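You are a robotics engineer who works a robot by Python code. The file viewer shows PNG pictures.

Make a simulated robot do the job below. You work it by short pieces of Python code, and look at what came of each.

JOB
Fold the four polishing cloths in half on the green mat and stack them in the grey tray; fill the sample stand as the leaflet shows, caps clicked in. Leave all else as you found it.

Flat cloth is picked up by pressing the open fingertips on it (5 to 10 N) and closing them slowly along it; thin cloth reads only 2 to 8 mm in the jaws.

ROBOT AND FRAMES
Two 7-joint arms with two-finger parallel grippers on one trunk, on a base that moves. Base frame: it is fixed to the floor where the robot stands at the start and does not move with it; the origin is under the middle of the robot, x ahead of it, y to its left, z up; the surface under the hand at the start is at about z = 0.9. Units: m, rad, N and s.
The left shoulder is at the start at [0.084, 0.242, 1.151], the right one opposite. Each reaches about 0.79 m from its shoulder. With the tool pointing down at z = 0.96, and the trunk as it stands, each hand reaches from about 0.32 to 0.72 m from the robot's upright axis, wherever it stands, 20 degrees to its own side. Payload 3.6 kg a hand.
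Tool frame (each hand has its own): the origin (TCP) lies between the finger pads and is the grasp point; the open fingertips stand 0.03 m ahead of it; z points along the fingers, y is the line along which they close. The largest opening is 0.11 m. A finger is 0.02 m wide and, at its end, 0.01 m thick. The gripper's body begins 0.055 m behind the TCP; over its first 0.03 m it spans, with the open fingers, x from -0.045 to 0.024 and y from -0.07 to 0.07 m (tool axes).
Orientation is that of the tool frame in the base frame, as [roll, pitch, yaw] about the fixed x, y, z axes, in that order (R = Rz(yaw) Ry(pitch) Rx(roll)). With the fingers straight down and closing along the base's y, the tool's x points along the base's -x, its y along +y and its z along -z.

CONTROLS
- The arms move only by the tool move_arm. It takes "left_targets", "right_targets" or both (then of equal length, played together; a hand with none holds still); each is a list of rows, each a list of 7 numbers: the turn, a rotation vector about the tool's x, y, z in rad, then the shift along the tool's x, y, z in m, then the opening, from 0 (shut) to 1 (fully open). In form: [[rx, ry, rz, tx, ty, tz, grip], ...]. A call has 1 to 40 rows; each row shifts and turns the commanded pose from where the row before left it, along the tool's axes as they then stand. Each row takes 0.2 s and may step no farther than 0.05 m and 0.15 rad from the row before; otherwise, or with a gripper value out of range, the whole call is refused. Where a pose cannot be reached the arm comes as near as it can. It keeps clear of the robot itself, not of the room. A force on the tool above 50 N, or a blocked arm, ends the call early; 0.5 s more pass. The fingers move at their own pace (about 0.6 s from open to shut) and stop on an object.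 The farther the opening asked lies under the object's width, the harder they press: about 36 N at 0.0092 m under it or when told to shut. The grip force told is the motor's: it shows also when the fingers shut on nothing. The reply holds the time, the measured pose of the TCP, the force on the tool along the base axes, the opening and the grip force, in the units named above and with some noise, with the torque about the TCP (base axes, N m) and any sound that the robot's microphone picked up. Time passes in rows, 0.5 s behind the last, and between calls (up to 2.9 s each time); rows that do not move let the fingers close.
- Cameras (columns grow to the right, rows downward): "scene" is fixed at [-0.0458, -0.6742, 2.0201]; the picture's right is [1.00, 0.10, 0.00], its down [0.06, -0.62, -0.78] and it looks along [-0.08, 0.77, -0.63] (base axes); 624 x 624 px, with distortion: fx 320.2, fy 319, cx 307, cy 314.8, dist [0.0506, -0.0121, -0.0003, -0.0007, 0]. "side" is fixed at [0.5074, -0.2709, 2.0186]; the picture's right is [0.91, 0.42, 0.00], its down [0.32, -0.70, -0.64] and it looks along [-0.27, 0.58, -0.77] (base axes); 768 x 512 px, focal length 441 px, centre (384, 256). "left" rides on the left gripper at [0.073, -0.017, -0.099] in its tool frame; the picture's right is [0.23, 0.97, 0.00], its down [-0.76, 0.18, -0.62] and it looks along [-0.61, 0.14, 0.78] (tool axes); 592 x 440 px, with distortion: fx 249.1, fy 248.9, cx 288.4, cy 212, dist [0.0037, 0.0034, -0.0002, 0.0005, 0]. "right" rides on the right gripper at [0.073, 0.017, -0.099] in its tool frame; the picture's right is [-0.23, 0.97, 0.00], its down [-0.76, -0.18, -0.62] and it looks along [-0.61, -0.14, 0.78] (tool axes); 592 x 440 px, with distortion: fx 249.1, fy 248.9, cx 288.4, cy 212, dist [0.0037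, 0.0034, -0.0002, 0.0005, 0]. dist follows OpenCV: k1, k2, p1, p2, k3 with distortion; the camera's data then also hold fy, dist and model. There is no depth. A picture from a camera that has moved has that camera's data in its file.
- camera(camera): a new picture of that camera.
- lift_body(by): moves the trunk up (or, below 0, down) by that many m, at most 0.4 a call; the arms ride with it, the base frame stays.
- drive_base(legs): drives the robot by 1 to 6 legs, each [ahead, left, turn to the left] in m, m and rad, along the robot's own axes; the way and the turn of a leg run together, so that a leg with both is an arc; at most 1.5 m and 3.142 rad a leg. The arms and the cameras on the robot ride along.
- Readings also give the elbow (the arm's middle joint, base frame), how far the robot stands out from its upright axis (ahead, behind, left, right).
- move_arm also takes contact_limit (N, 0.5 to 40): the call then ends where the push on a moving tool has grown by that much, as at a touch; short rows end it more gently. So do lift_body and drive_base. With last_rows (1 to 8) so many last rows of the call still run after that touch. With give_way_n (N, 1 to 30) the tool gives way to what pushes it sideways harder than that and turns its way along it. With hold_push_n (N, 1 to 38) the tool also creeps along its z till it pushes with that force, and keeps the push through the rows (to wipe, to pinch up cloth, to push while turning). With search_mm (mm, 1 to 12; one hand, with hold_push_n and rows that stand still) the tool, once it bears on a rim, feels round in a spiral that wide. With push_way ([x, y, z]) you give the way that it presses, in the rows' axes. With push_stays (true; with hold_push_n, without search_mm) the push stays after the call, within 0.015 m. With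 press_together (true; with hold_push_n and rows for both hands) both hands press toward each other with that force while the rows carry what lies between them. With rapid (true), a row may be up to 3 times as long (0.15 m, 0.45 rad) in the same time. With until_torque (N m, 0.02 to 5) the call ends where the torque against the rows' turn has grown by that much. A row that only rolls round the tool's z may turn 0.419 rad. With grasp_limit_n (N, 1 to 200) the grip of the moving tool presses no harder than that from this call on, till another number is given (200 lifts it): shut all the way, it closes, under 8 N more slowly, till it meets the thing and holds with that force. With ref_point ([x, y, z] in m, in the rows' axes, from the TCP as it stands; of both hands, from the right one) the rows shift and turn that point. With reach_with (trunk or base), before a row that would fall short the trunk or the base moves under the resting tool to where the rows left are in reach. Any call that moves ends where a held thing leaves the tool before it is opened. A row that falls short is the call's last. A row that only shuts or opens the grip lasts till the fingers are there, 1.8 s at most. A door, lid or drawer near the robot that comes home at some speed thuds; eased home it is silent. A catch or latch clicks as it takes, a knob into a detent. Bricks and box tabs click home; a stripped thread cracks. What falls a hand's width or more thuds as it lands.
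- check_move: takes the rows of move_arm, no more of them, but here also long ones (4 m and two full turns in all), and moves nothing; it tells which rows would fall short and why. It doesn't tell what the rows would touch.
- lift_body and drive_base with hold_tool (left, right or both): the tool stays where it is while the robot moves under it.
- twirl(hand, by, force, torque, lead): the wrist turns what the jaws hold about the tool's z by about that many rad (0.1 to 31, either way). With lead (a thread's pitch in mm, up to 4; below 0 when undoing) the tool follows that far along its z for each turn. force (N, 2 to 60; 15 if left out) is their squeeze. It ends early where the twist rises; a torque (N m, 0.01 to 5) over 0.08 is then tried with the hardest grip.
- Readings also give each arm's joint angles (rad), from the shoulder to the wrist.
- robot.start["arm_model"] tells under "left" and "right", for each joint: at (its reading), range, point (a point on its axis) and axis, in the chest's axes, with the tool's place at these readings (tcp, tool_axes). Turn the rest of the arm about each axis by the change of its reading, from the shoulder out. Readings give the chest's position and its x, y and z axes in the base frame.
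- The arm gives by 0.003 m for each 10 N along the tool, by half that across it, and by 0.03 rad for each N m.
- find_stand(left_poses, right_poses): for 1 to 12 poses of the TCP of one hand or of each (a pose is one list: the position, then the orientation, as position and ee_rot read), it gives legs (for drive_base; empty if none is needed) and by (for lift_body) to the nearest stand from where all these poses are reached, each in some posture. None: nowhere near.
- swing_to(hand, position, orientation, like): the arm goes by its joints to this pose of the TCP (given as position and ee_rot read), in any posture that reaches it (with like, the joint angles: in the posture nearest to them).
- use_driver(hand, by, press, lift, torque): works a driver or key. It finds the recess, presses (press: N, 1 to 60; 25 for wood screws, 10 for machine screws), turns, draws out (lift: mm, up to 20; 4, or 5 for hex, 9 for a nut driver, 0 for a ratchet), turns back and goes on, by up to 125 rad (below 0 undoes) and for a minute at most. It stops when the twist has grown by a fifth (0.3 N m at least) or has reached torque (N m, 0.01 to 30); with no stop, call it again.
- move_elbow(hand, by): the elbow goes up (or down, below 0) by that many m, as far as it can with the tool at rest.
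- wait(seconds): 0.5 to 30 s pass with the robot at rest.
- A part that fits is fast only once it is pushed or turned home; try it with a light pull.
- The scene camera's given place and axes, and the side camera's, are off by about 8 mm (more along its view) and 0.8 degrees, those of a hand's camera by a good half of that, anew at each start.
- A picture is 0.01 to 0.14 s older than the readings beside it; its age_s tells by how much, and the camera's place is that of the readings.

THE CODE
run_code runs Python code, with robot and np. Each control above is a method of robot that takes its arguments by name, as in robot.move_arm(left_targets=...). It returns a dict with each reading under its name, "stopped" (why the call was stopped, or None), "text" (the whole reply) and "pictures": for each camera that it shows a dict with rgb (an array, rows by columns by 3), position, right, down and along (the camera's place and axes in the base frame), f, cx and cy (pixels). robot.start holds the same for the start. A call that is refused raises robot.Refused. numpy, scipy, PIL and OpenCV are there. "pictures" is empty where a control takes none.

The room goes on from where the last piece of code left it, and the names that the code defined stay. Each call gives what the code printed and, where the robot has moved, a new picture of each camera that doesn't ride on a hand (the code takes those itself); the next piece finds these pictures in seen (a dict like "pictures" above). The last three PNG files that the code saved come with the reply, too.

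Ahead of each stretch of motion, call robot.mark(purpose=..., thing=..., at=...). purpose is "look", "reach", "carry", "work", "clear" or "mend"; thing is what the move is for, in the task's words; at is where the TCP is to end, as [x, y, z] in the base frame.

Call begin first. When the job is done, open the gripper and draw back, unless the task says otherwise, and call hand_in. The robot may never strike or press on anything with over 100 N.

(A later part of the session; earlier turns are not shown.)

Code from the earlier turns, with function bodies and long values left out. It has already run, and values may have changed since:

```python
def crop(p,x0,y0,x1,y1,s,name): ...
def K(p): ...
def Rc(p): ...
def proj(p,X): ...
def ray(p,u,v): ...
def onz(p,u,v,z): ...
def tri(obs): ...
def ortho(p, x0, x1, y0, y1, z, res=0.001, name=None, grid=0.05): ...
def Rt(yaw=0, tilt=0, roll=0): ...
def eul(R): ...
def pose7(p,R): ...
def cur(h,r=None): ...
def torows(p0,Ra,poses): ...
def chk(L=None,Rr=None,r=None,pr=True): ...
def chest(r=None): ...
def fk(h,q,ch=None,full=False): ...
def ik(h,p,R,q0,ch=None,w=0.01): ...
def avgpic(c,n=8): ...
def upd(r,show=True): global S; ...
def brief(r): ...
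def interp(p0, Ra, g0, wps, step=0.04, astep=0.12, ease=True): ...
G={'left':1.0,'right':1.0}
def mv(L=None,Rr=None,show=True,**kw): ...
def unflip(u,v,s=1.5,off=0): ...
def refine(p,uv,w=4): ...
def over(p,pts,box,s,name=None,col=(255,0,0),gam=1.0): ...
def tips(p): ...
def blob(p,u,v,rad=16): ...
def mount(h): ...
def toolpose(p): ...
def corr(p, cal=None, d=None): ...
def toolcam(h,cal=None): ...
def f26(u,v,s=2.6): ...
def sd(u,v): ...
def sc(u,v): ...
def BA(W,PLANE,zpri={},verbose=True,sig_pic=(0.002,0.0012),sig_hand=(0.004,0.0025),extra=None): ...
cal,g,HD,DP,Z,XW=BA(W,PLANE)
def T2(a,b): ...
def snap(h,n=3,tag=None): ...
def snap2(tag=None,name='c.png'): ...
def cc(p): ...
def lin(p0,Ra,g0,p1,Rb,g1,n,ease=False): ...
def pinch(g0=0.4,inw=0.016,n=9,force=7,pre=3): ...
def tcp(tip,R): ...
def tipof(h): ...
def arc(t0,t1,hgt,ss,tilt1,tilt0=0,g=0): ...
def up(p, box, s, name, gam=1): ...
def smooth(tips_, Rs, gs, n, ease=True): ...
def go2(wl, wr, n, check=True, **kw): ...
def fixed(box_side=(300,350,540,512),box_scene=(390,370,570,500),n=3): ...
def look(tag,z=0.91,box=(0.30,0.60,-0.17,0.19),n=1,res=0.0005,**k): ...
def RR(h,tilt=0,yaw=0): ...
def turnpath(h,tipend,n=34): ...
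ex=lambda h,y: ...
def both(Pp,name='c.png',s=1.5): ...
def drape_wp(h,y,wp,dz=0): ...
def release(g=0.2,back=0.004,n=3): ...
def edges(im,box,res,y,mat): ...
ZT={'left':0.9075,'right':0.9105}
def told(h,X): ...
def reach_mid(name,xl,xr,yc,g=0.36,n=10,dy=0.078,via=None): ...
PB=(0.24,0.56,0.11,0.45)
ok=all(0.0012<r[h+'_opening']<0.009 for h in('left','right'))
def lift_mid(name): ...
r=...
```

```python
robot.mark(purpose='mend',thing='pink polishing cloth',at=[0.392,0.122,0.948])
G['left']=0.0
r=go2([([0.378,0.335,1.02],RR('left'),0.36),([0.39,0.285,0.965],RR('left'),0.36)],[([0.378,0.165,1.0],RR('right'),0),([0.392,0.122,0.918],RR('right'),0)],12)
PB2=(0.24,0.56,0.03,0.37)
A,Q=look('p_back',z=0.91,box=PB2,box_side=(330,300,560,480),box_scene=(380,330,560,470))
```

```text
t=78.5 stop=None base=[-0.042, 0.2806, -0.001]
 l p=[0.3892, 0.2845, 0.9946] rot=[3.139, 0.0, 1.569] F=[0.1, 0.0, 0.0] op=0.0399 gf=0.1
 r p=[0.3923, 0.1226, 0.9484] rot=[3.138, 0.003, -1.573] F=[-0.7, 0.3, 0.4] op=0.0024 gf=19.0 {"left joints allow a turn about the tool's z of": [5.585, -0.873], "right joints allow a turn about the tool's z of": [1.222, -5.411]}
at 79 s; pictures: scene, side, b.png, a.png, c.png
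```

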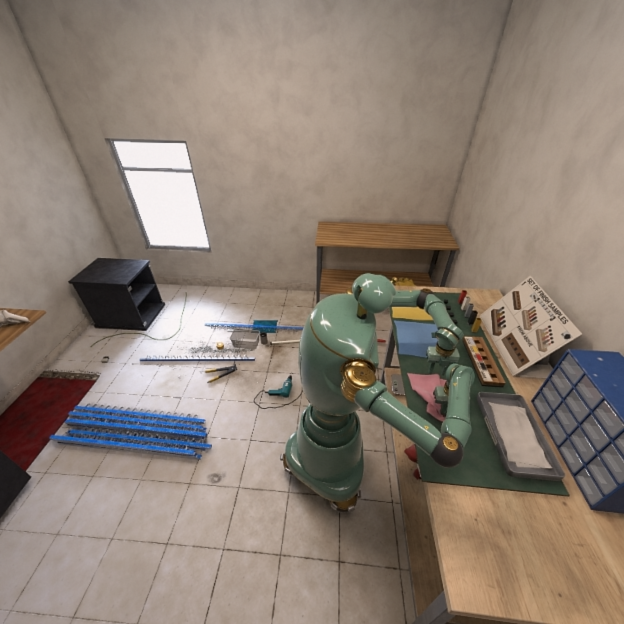

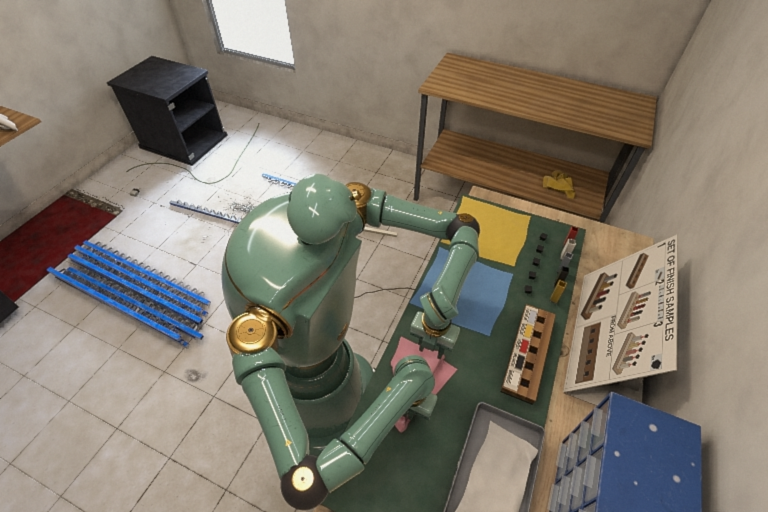

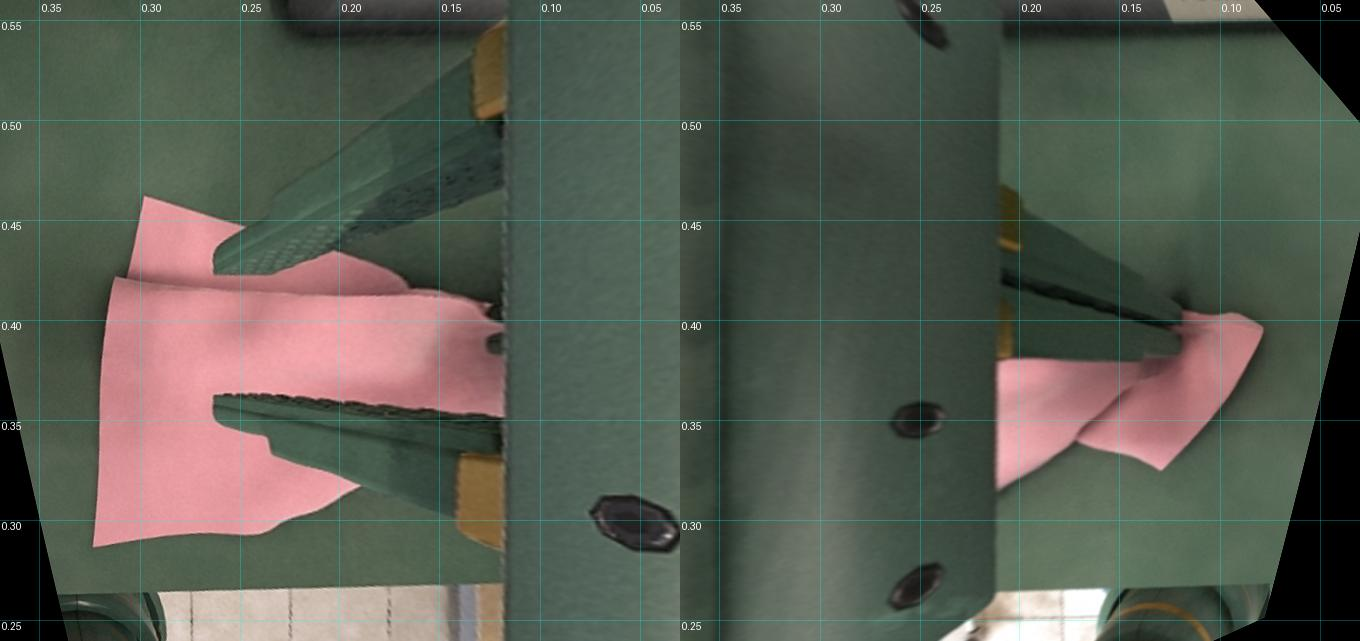

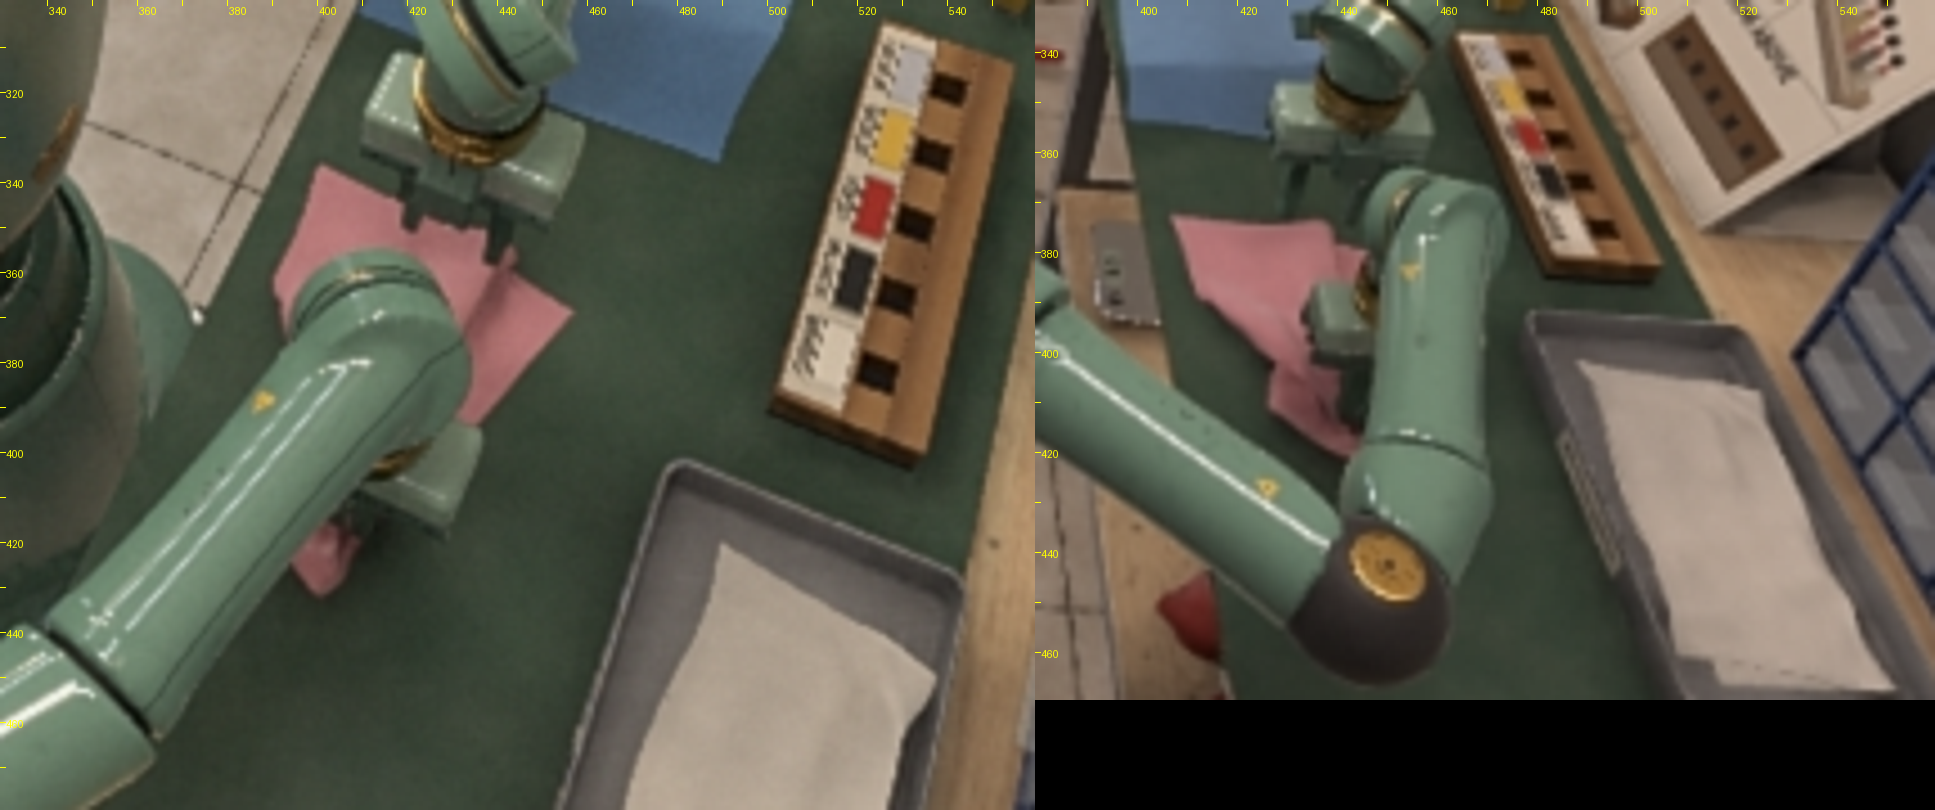

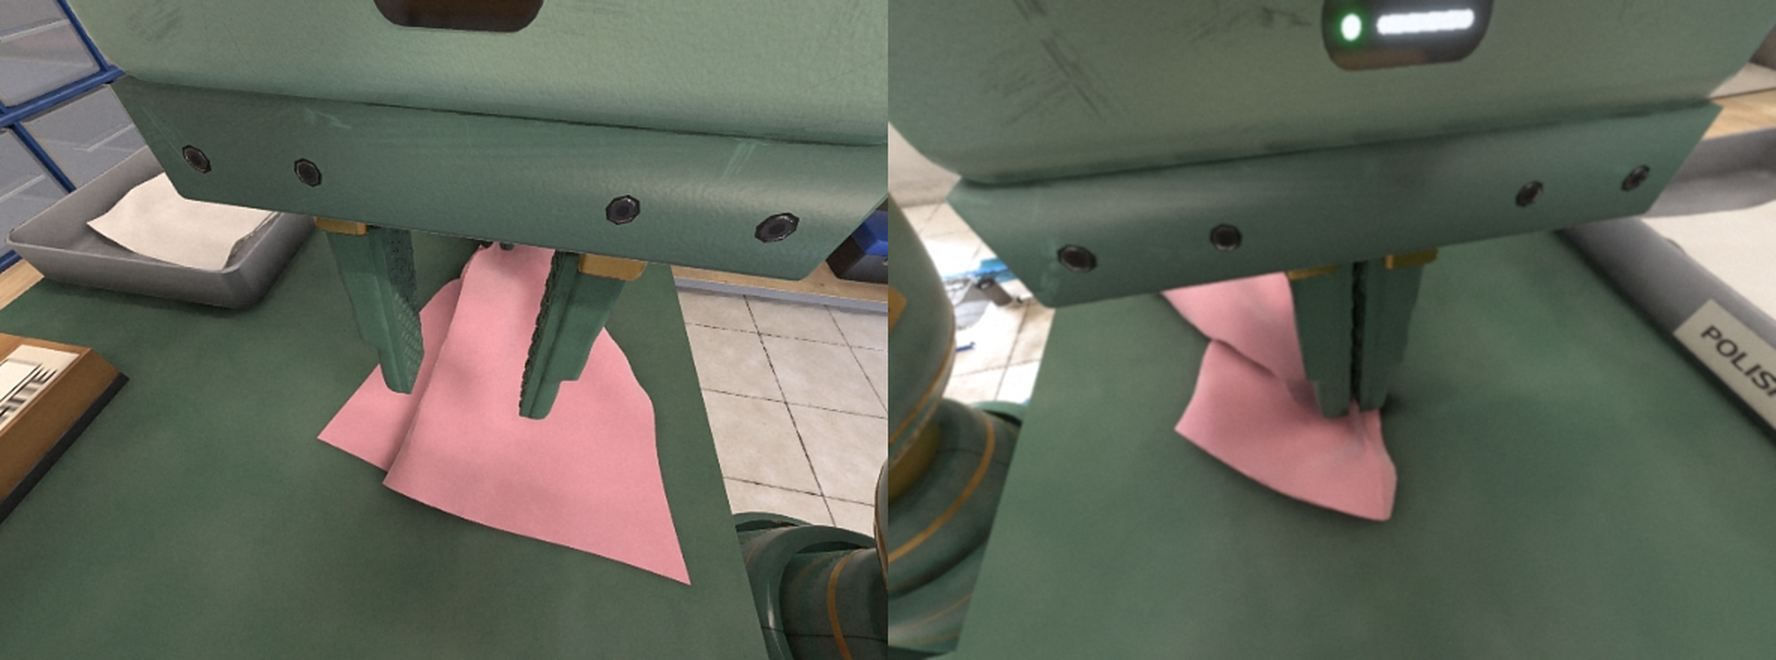

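```python
def pinch2(hands,g0,shift=0.0,step=0.042,force=7,pre=3):
    # close slowly under a press; shift = travel of the hands along base x; goes on if the call is cut short
    g=g0; done=0.0
    for k in range(4):
        n=max(1,int(round(g/step))); a={}
        for h in hands:
            sy=1 if h=='left' else -1; d=shift*g/g0/n
            a[h+'_targets']=[[0,0,0,0,0,0,g]]*(pre if k==0 else 1)+[[0,0,0,0,sy*d,0,float(max(0,g*(1-(i+1)/n)))] for i in range(n)]+[[0,0,0,0,0,0,0]]*2
            G[h]=0
        r=upd(robot.move_arm(**a,hold_push_n=force))
        if not r['stopped']: break
        g=min(r[h+'_opening'] for h in hands)/0.11
        if g<0.12: step=1
    return all(0.0012<r[h+'_opening']<0.0065 and r[h+'_grip_force']>10 for h in hands) and not r['stopped']
robot.mark(purpose='mend',thing='pink polishing cloth',at=[0.410,0.266,0.945])
r=go2([([0.408,0.268,0.935],RR('left'),0.3),([0.410,0.266,0.916],RR('left'),0.3)],[([0.396,0.116,0.919],RR('right'),0),([0.399,0.112,0.920],RR('right'),0)],5)
A,Q=look('p_back2',z=0.915,box=PB2,box_side=(330,300,560,480),box_scene=(380,330,560,470))
```

```text
t=79.9 stop=None base=[-0.042, 0.2806, -0.001]
 l p=[0.4099, 0.2663, 0.9458] rot=[-3.138, 0.0, 1.567] F=[0.0, -0.1, 0.1] op=0.0333 gf=0.1
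 r p=[0.3991, 0.1118, 0.9499] rot=[-3.136, -0.003, -1.563] F=[-0.4, 0.4, 0.2] op=0.0024 gf=18.4 {"left joints allow a turn about the tool's z of": [5.585, -0.873], "right joints allow a turn about the tool's z of": [1.222, -5.411]}
at 80 s; pictures: scene, side, b.png, a.png, c.png
```

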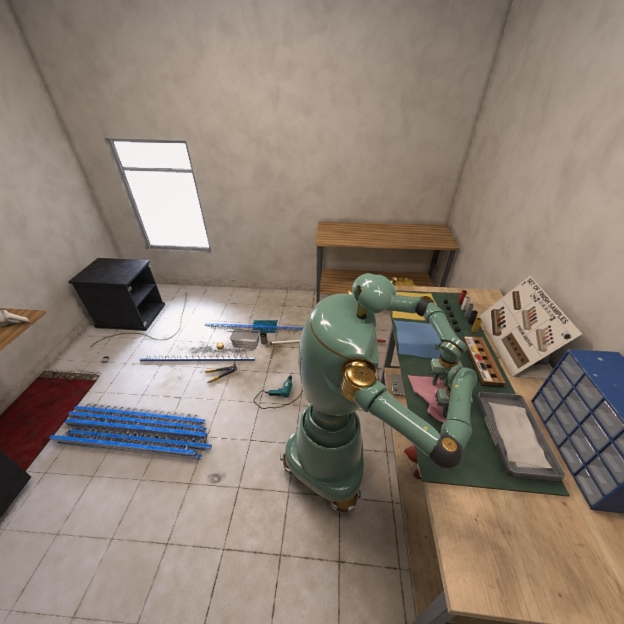

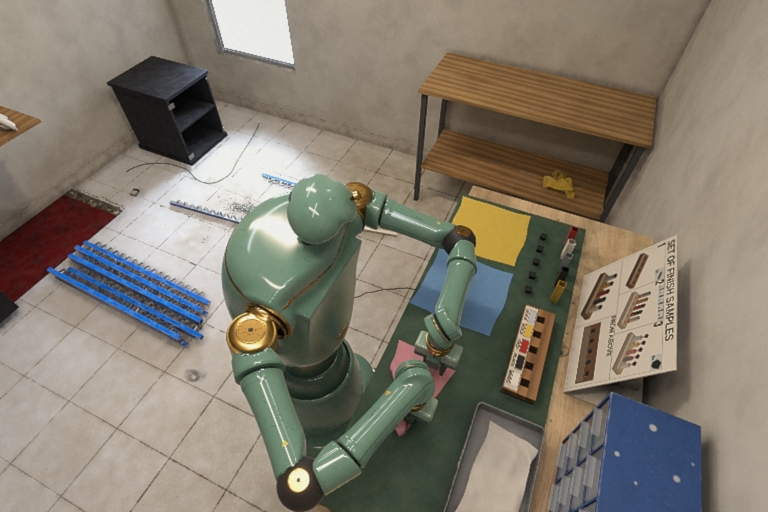

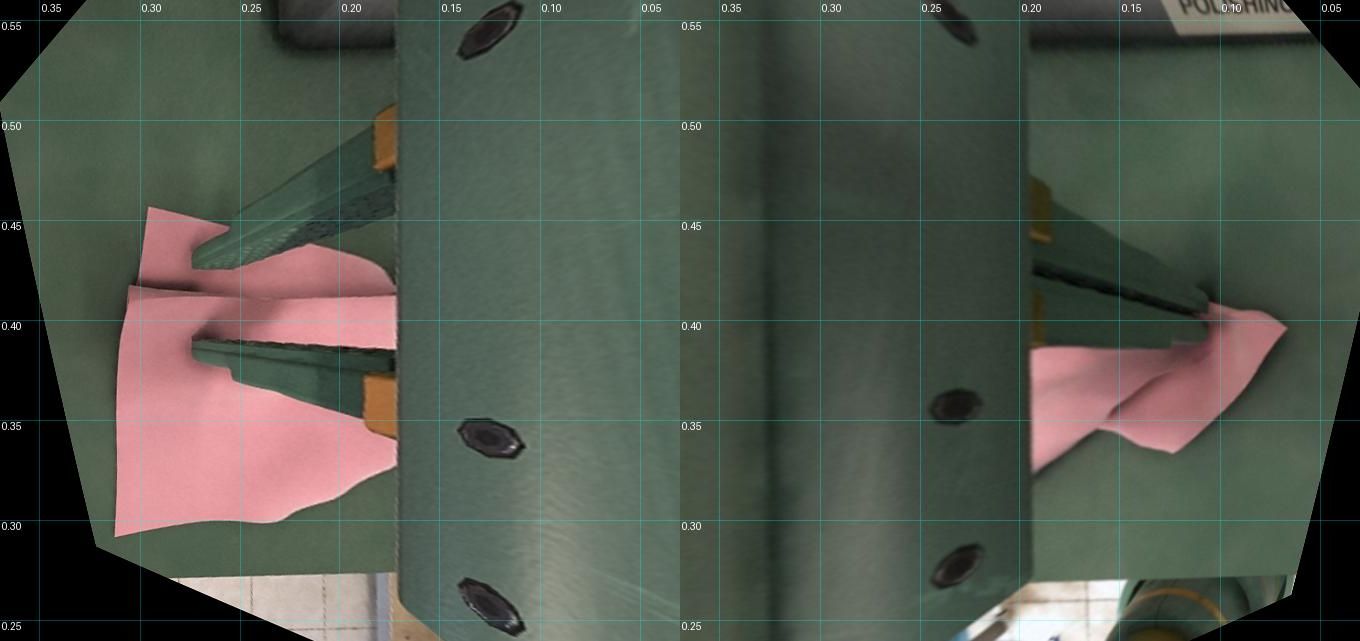

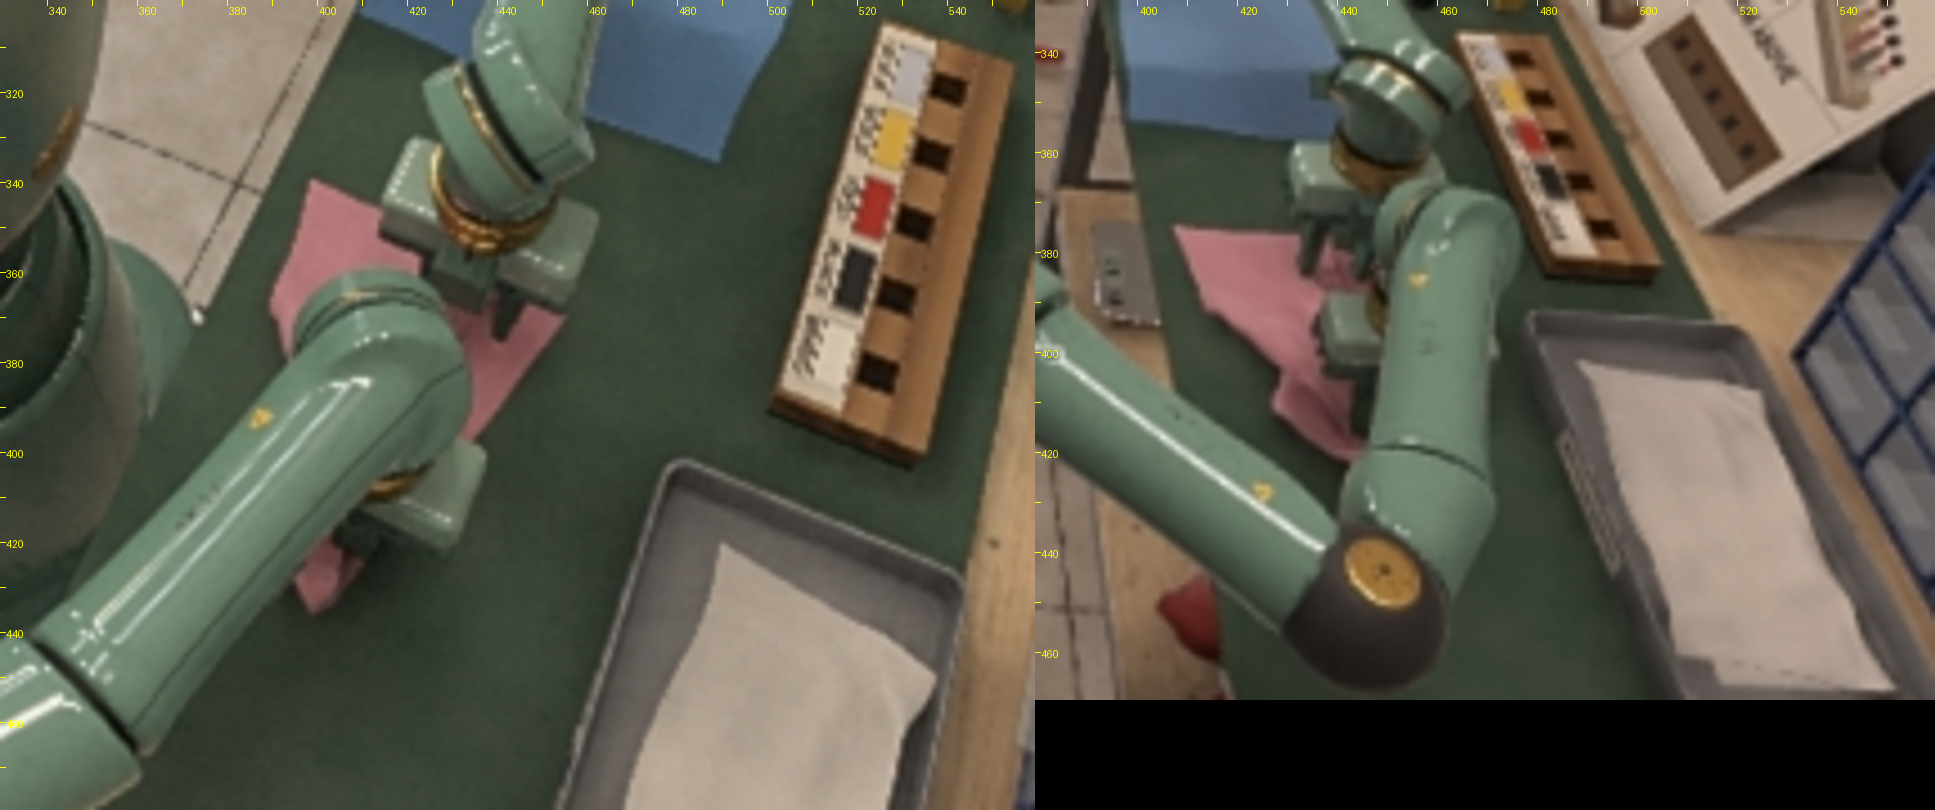

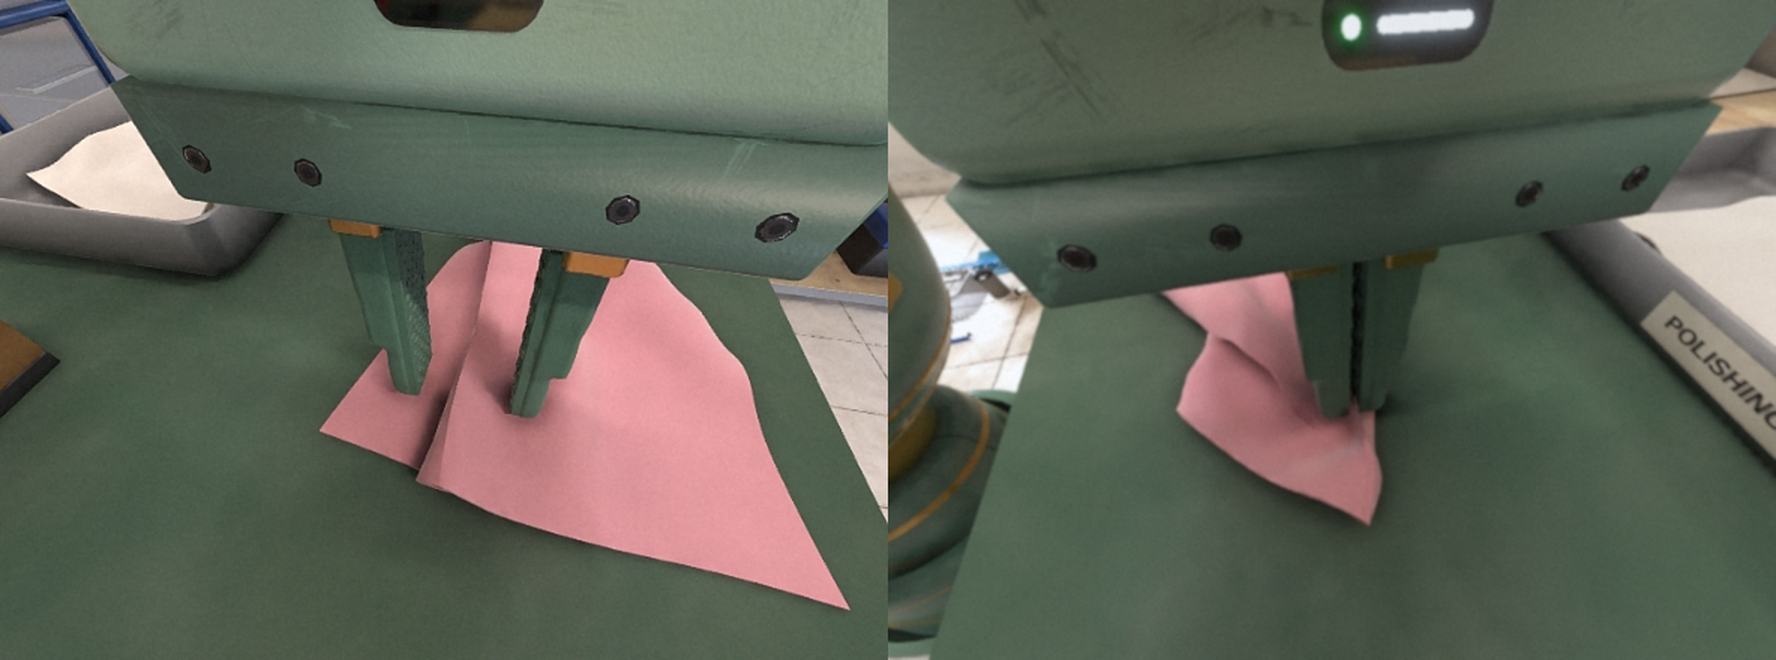

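```python
ok=pinch2(['left'],0.3,-0.012,force=5,pre=3); print(ok)
A,Q=look('p_pinchL',z=0.915,box=PB2,box_side=(330,300,560,480),box_scene=(380,330,560,470))
```

```text
t=82.6 stop=None base=[-0.0419, 0.2806, -0.001]
 l p=[0.3993, 0.2659, 0.9384] rot=[-3.141, 0.002, 1.567] F=[3.0, 0.3, 3.7] op=0.0042 gf=4.8
 r p=[0.3991, 0.1119, 0.9498] rot=[-3.136, -0.003, -1.563] F=[-0.5, 0.4, 0.2] op=0.0024 gf=19.0 {'left_mean force': [3.71, -0.38, 4.88], 'right_mean force': [-0.47, 0.4, 0.24], "left joints allow a turn about the tool's z of": [5.585, -0.873]}
False
at 83 s; pictures: scene, side, b.png, a.png, c.png
```

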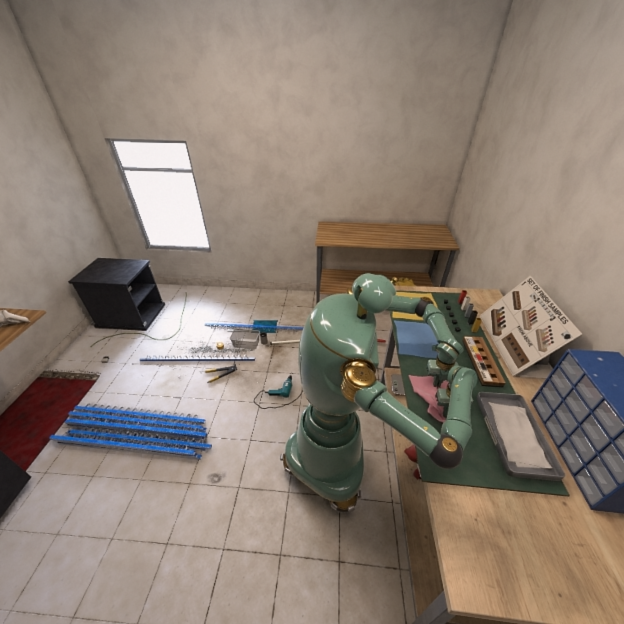

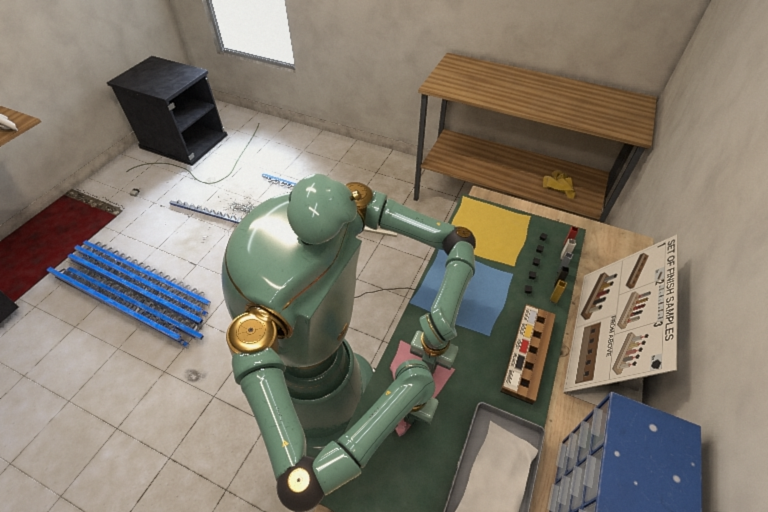

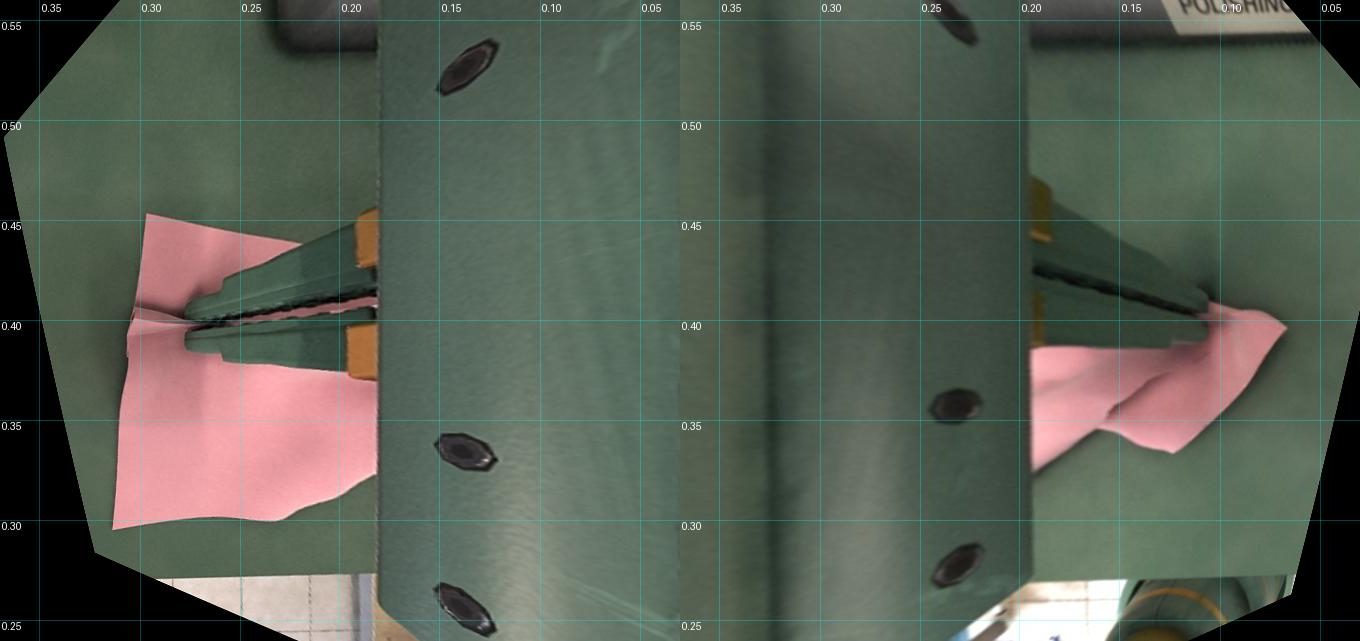

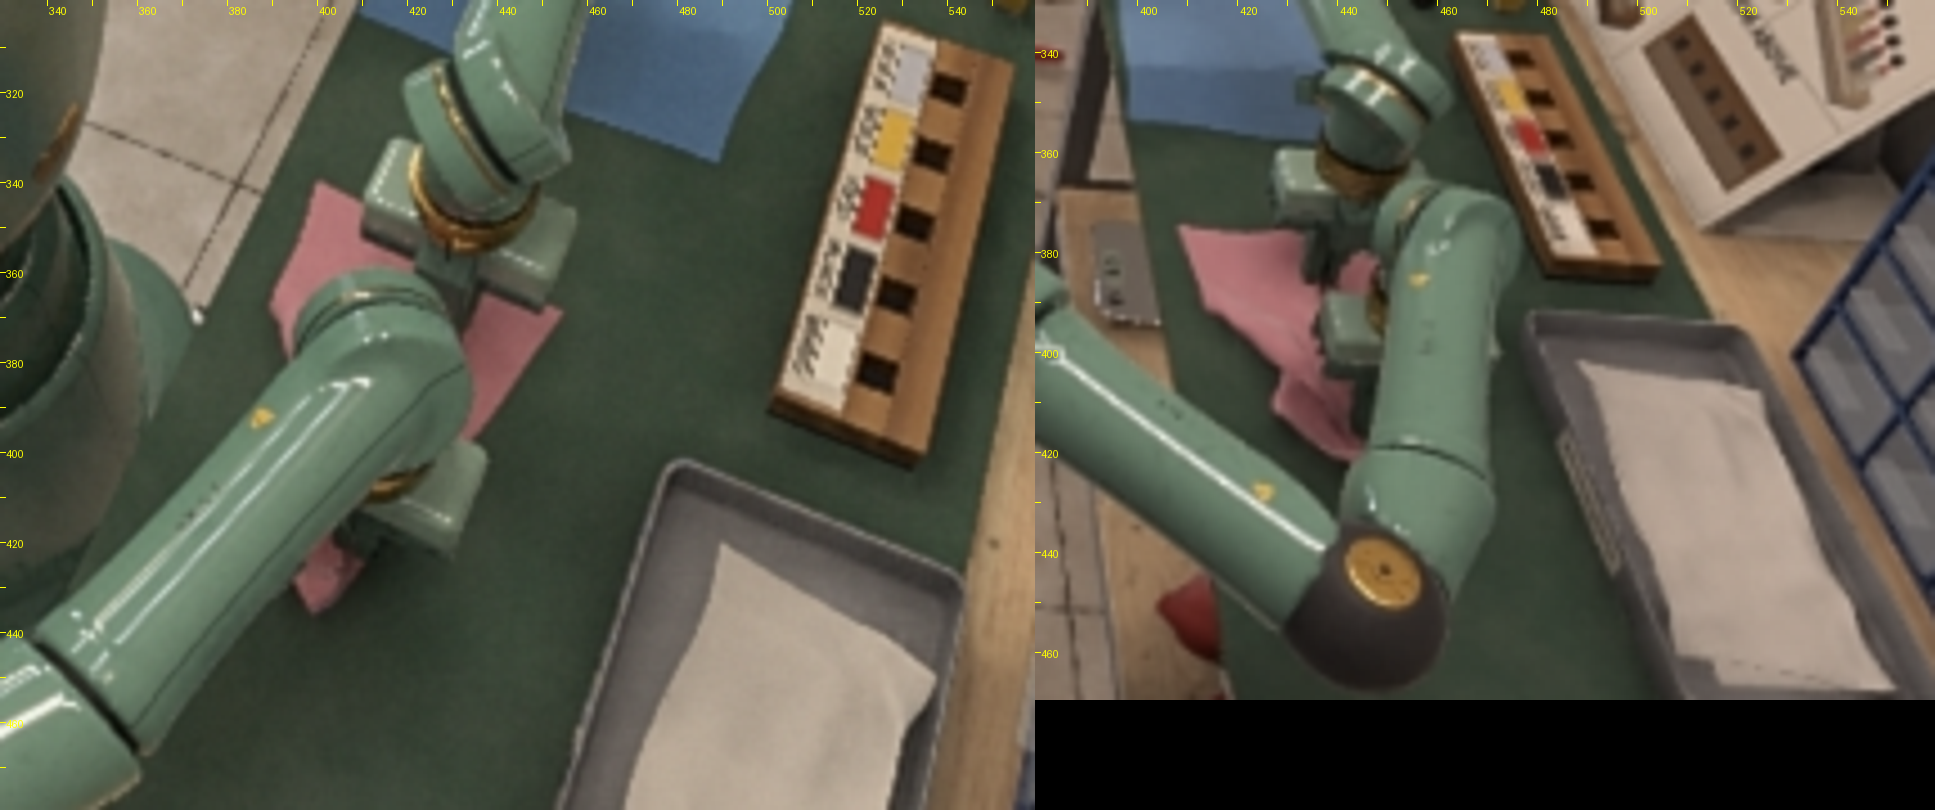

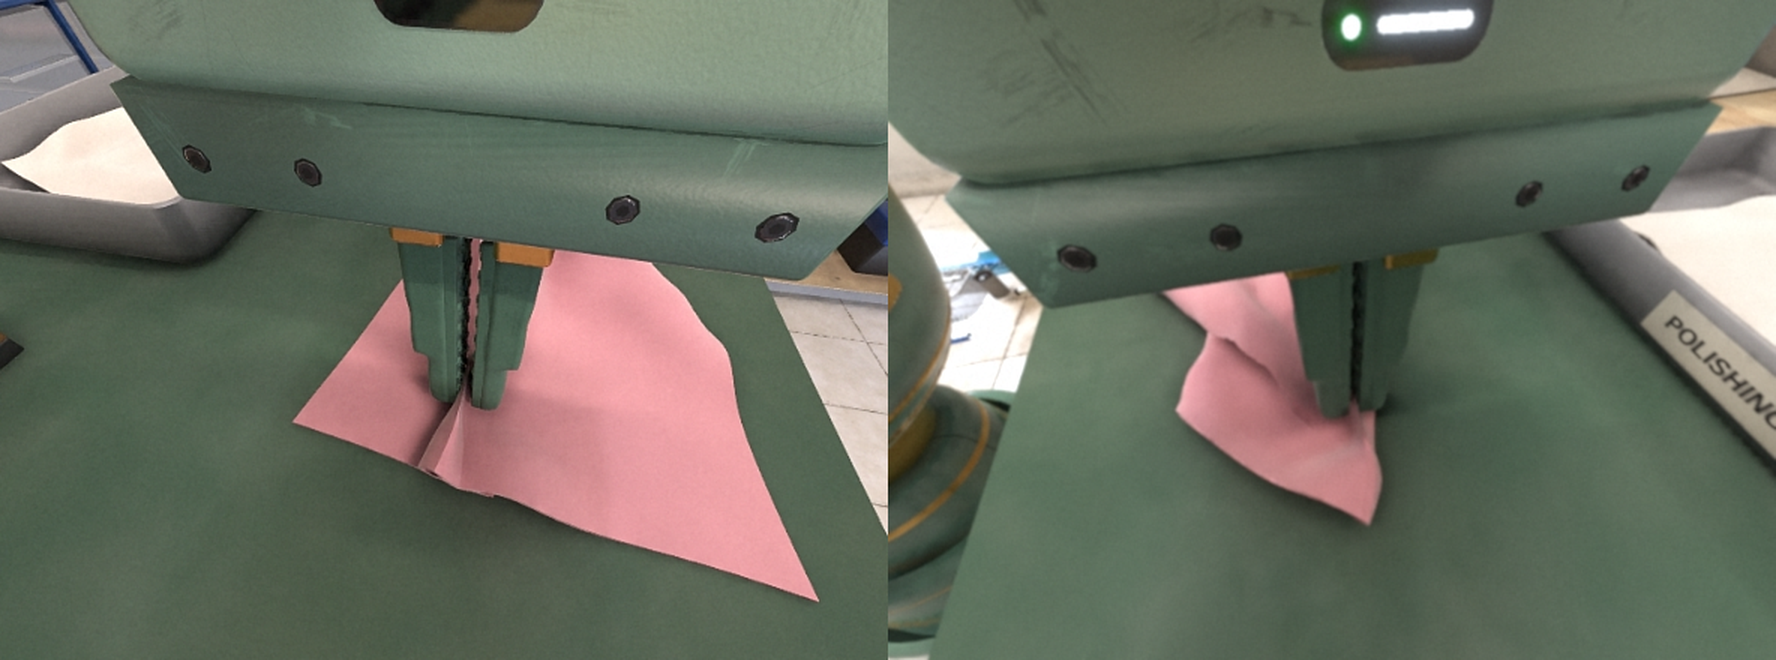

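```python
r=upd(robot.move_arm(left_targets=[[0,0,0,0,0,0,0]]*2))
A=snap2('p_pinchL2'); up(A['left'],(230,200,400,360),7,'a.png',1.3);
```

```text
t=83.1 stop=None base=[-0.042, 0.2806, -0.001]
 l p=[0.3993, 0.266, 0.9384] rot=[-3.141, 0.002, 1.567] F=[3.1, 0.1, 3.8] op=0.0042 gf=4.6
 r p=[0.3991, 0.1119, 0.9499] rot=[-3.136, -0.003, -1.563] F=[-0.4, 0.3, 0.3] op=0.0024 gf=19.2 {'left_mean force': [3.03, 0.08, 3.76], 'right_mean force': [-0.44, 0.36, 0.25], "left joints allow a turn about the tool's z of": [5.585, -0.873]}
at 83 s; pictures: scene, side, c.png, a.png
```

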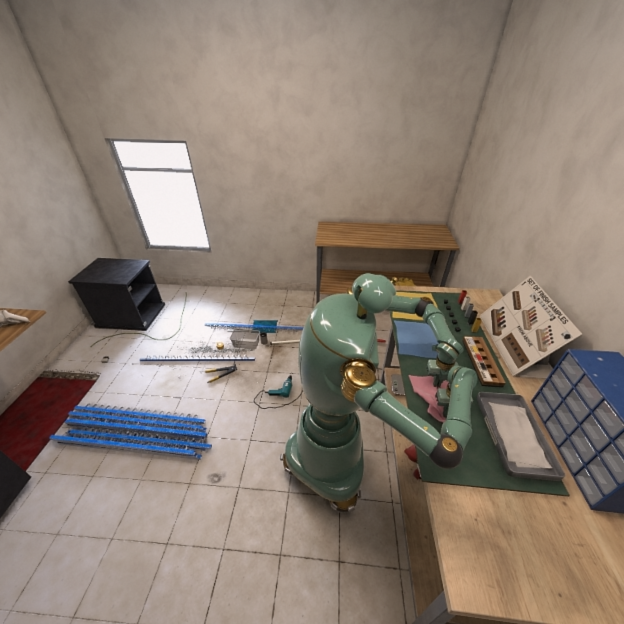

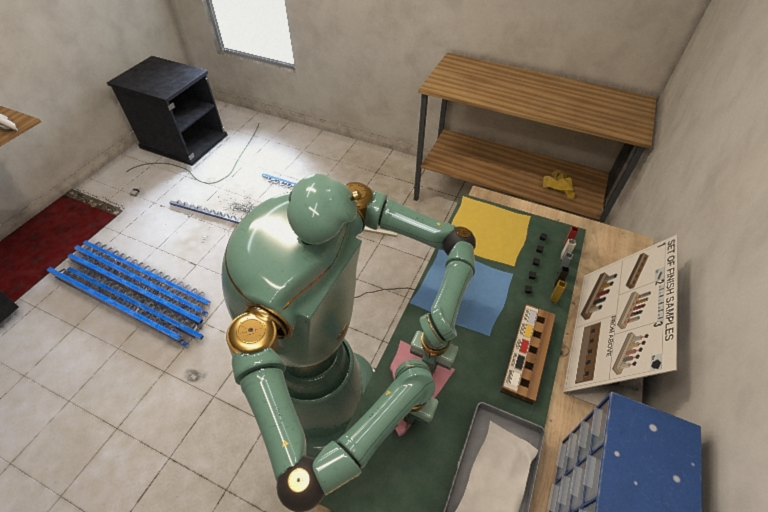

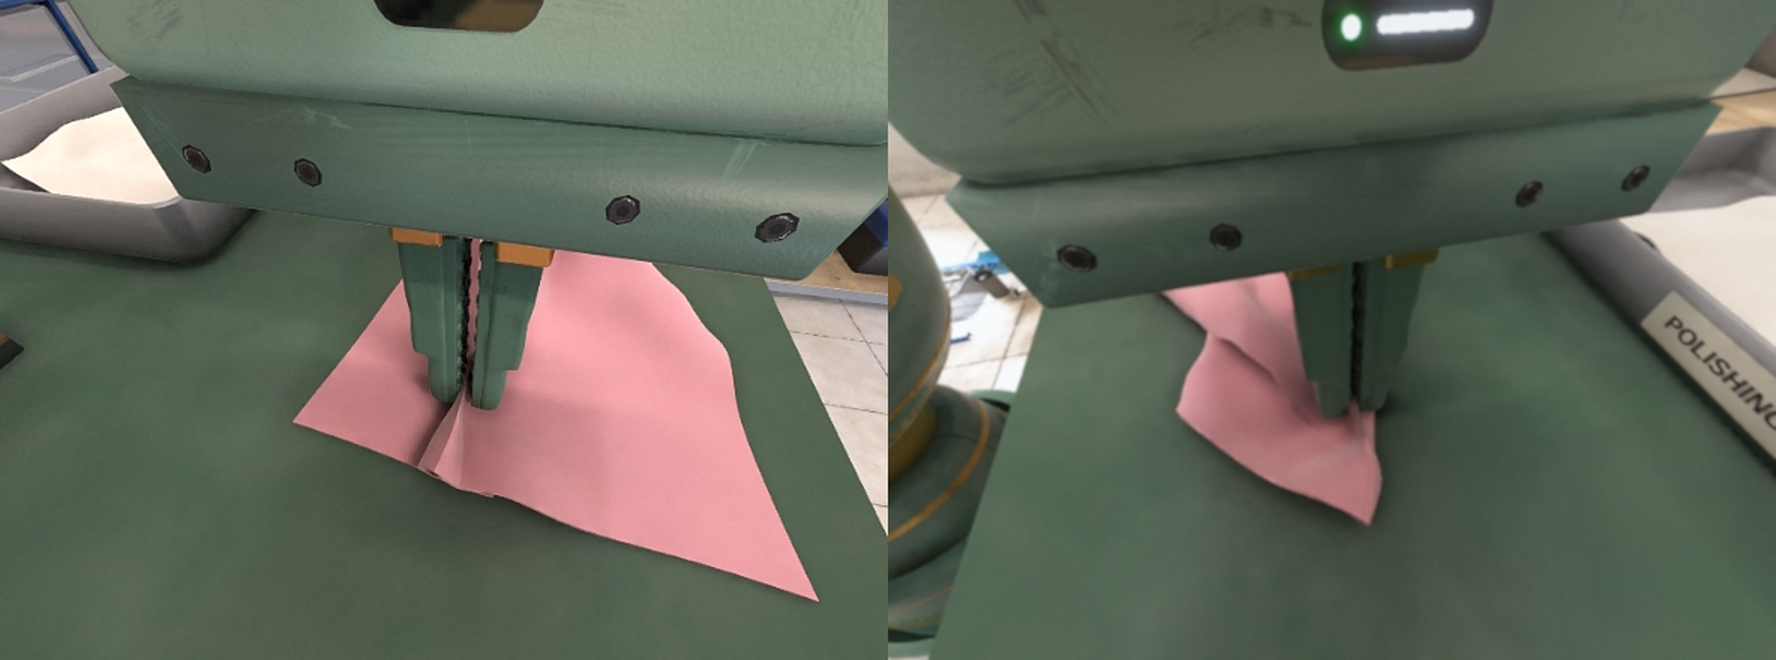

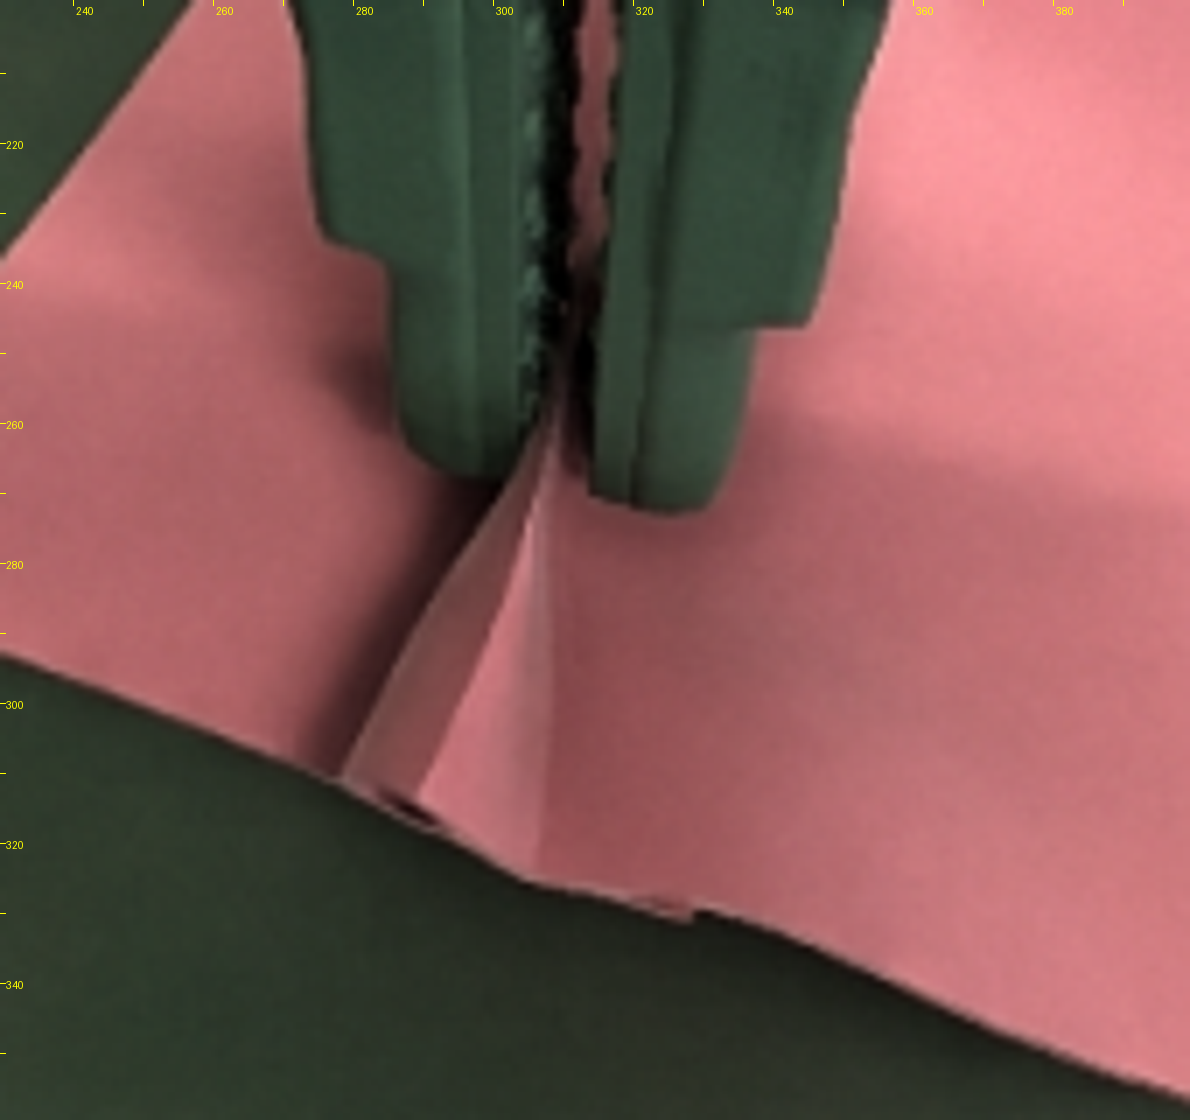

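```python
r=upd(robot.move_arm(left_targets=[[0,0,0,0,0,0,0.085]]+[[0,0,0,0,0,0,0]]*2))
A=snap2('p_pinchL3'); up(A['left'],(230,200,400,360),7,'a.png',1.3);
```

```text
t=89.3 stop=None base=[-0.042, 0.2806, -0.001]
 l p=[0.399, 0.2655, 0.9387] rot=[-3.141, 0.0, 1.567] F=[1.2, -0.1, 1.2] op=0.0024 gf=19.3
 r p=[0.3991, 0.1118, 0.9499] rot=[-3.136, -0.003, -1.563] F=[-0.3, 0.4, 0.3] op=0.0024 gf=18.2 {'left_mean force': [1.1, -0.06, 1.18], 'right_mean force': [-0.4, 0.35, 0.23], "left joints allow a turn about the tool's z of": [5.585, -0.873]}
at 89 s; pictures: scene, side, c.png, a.png
```

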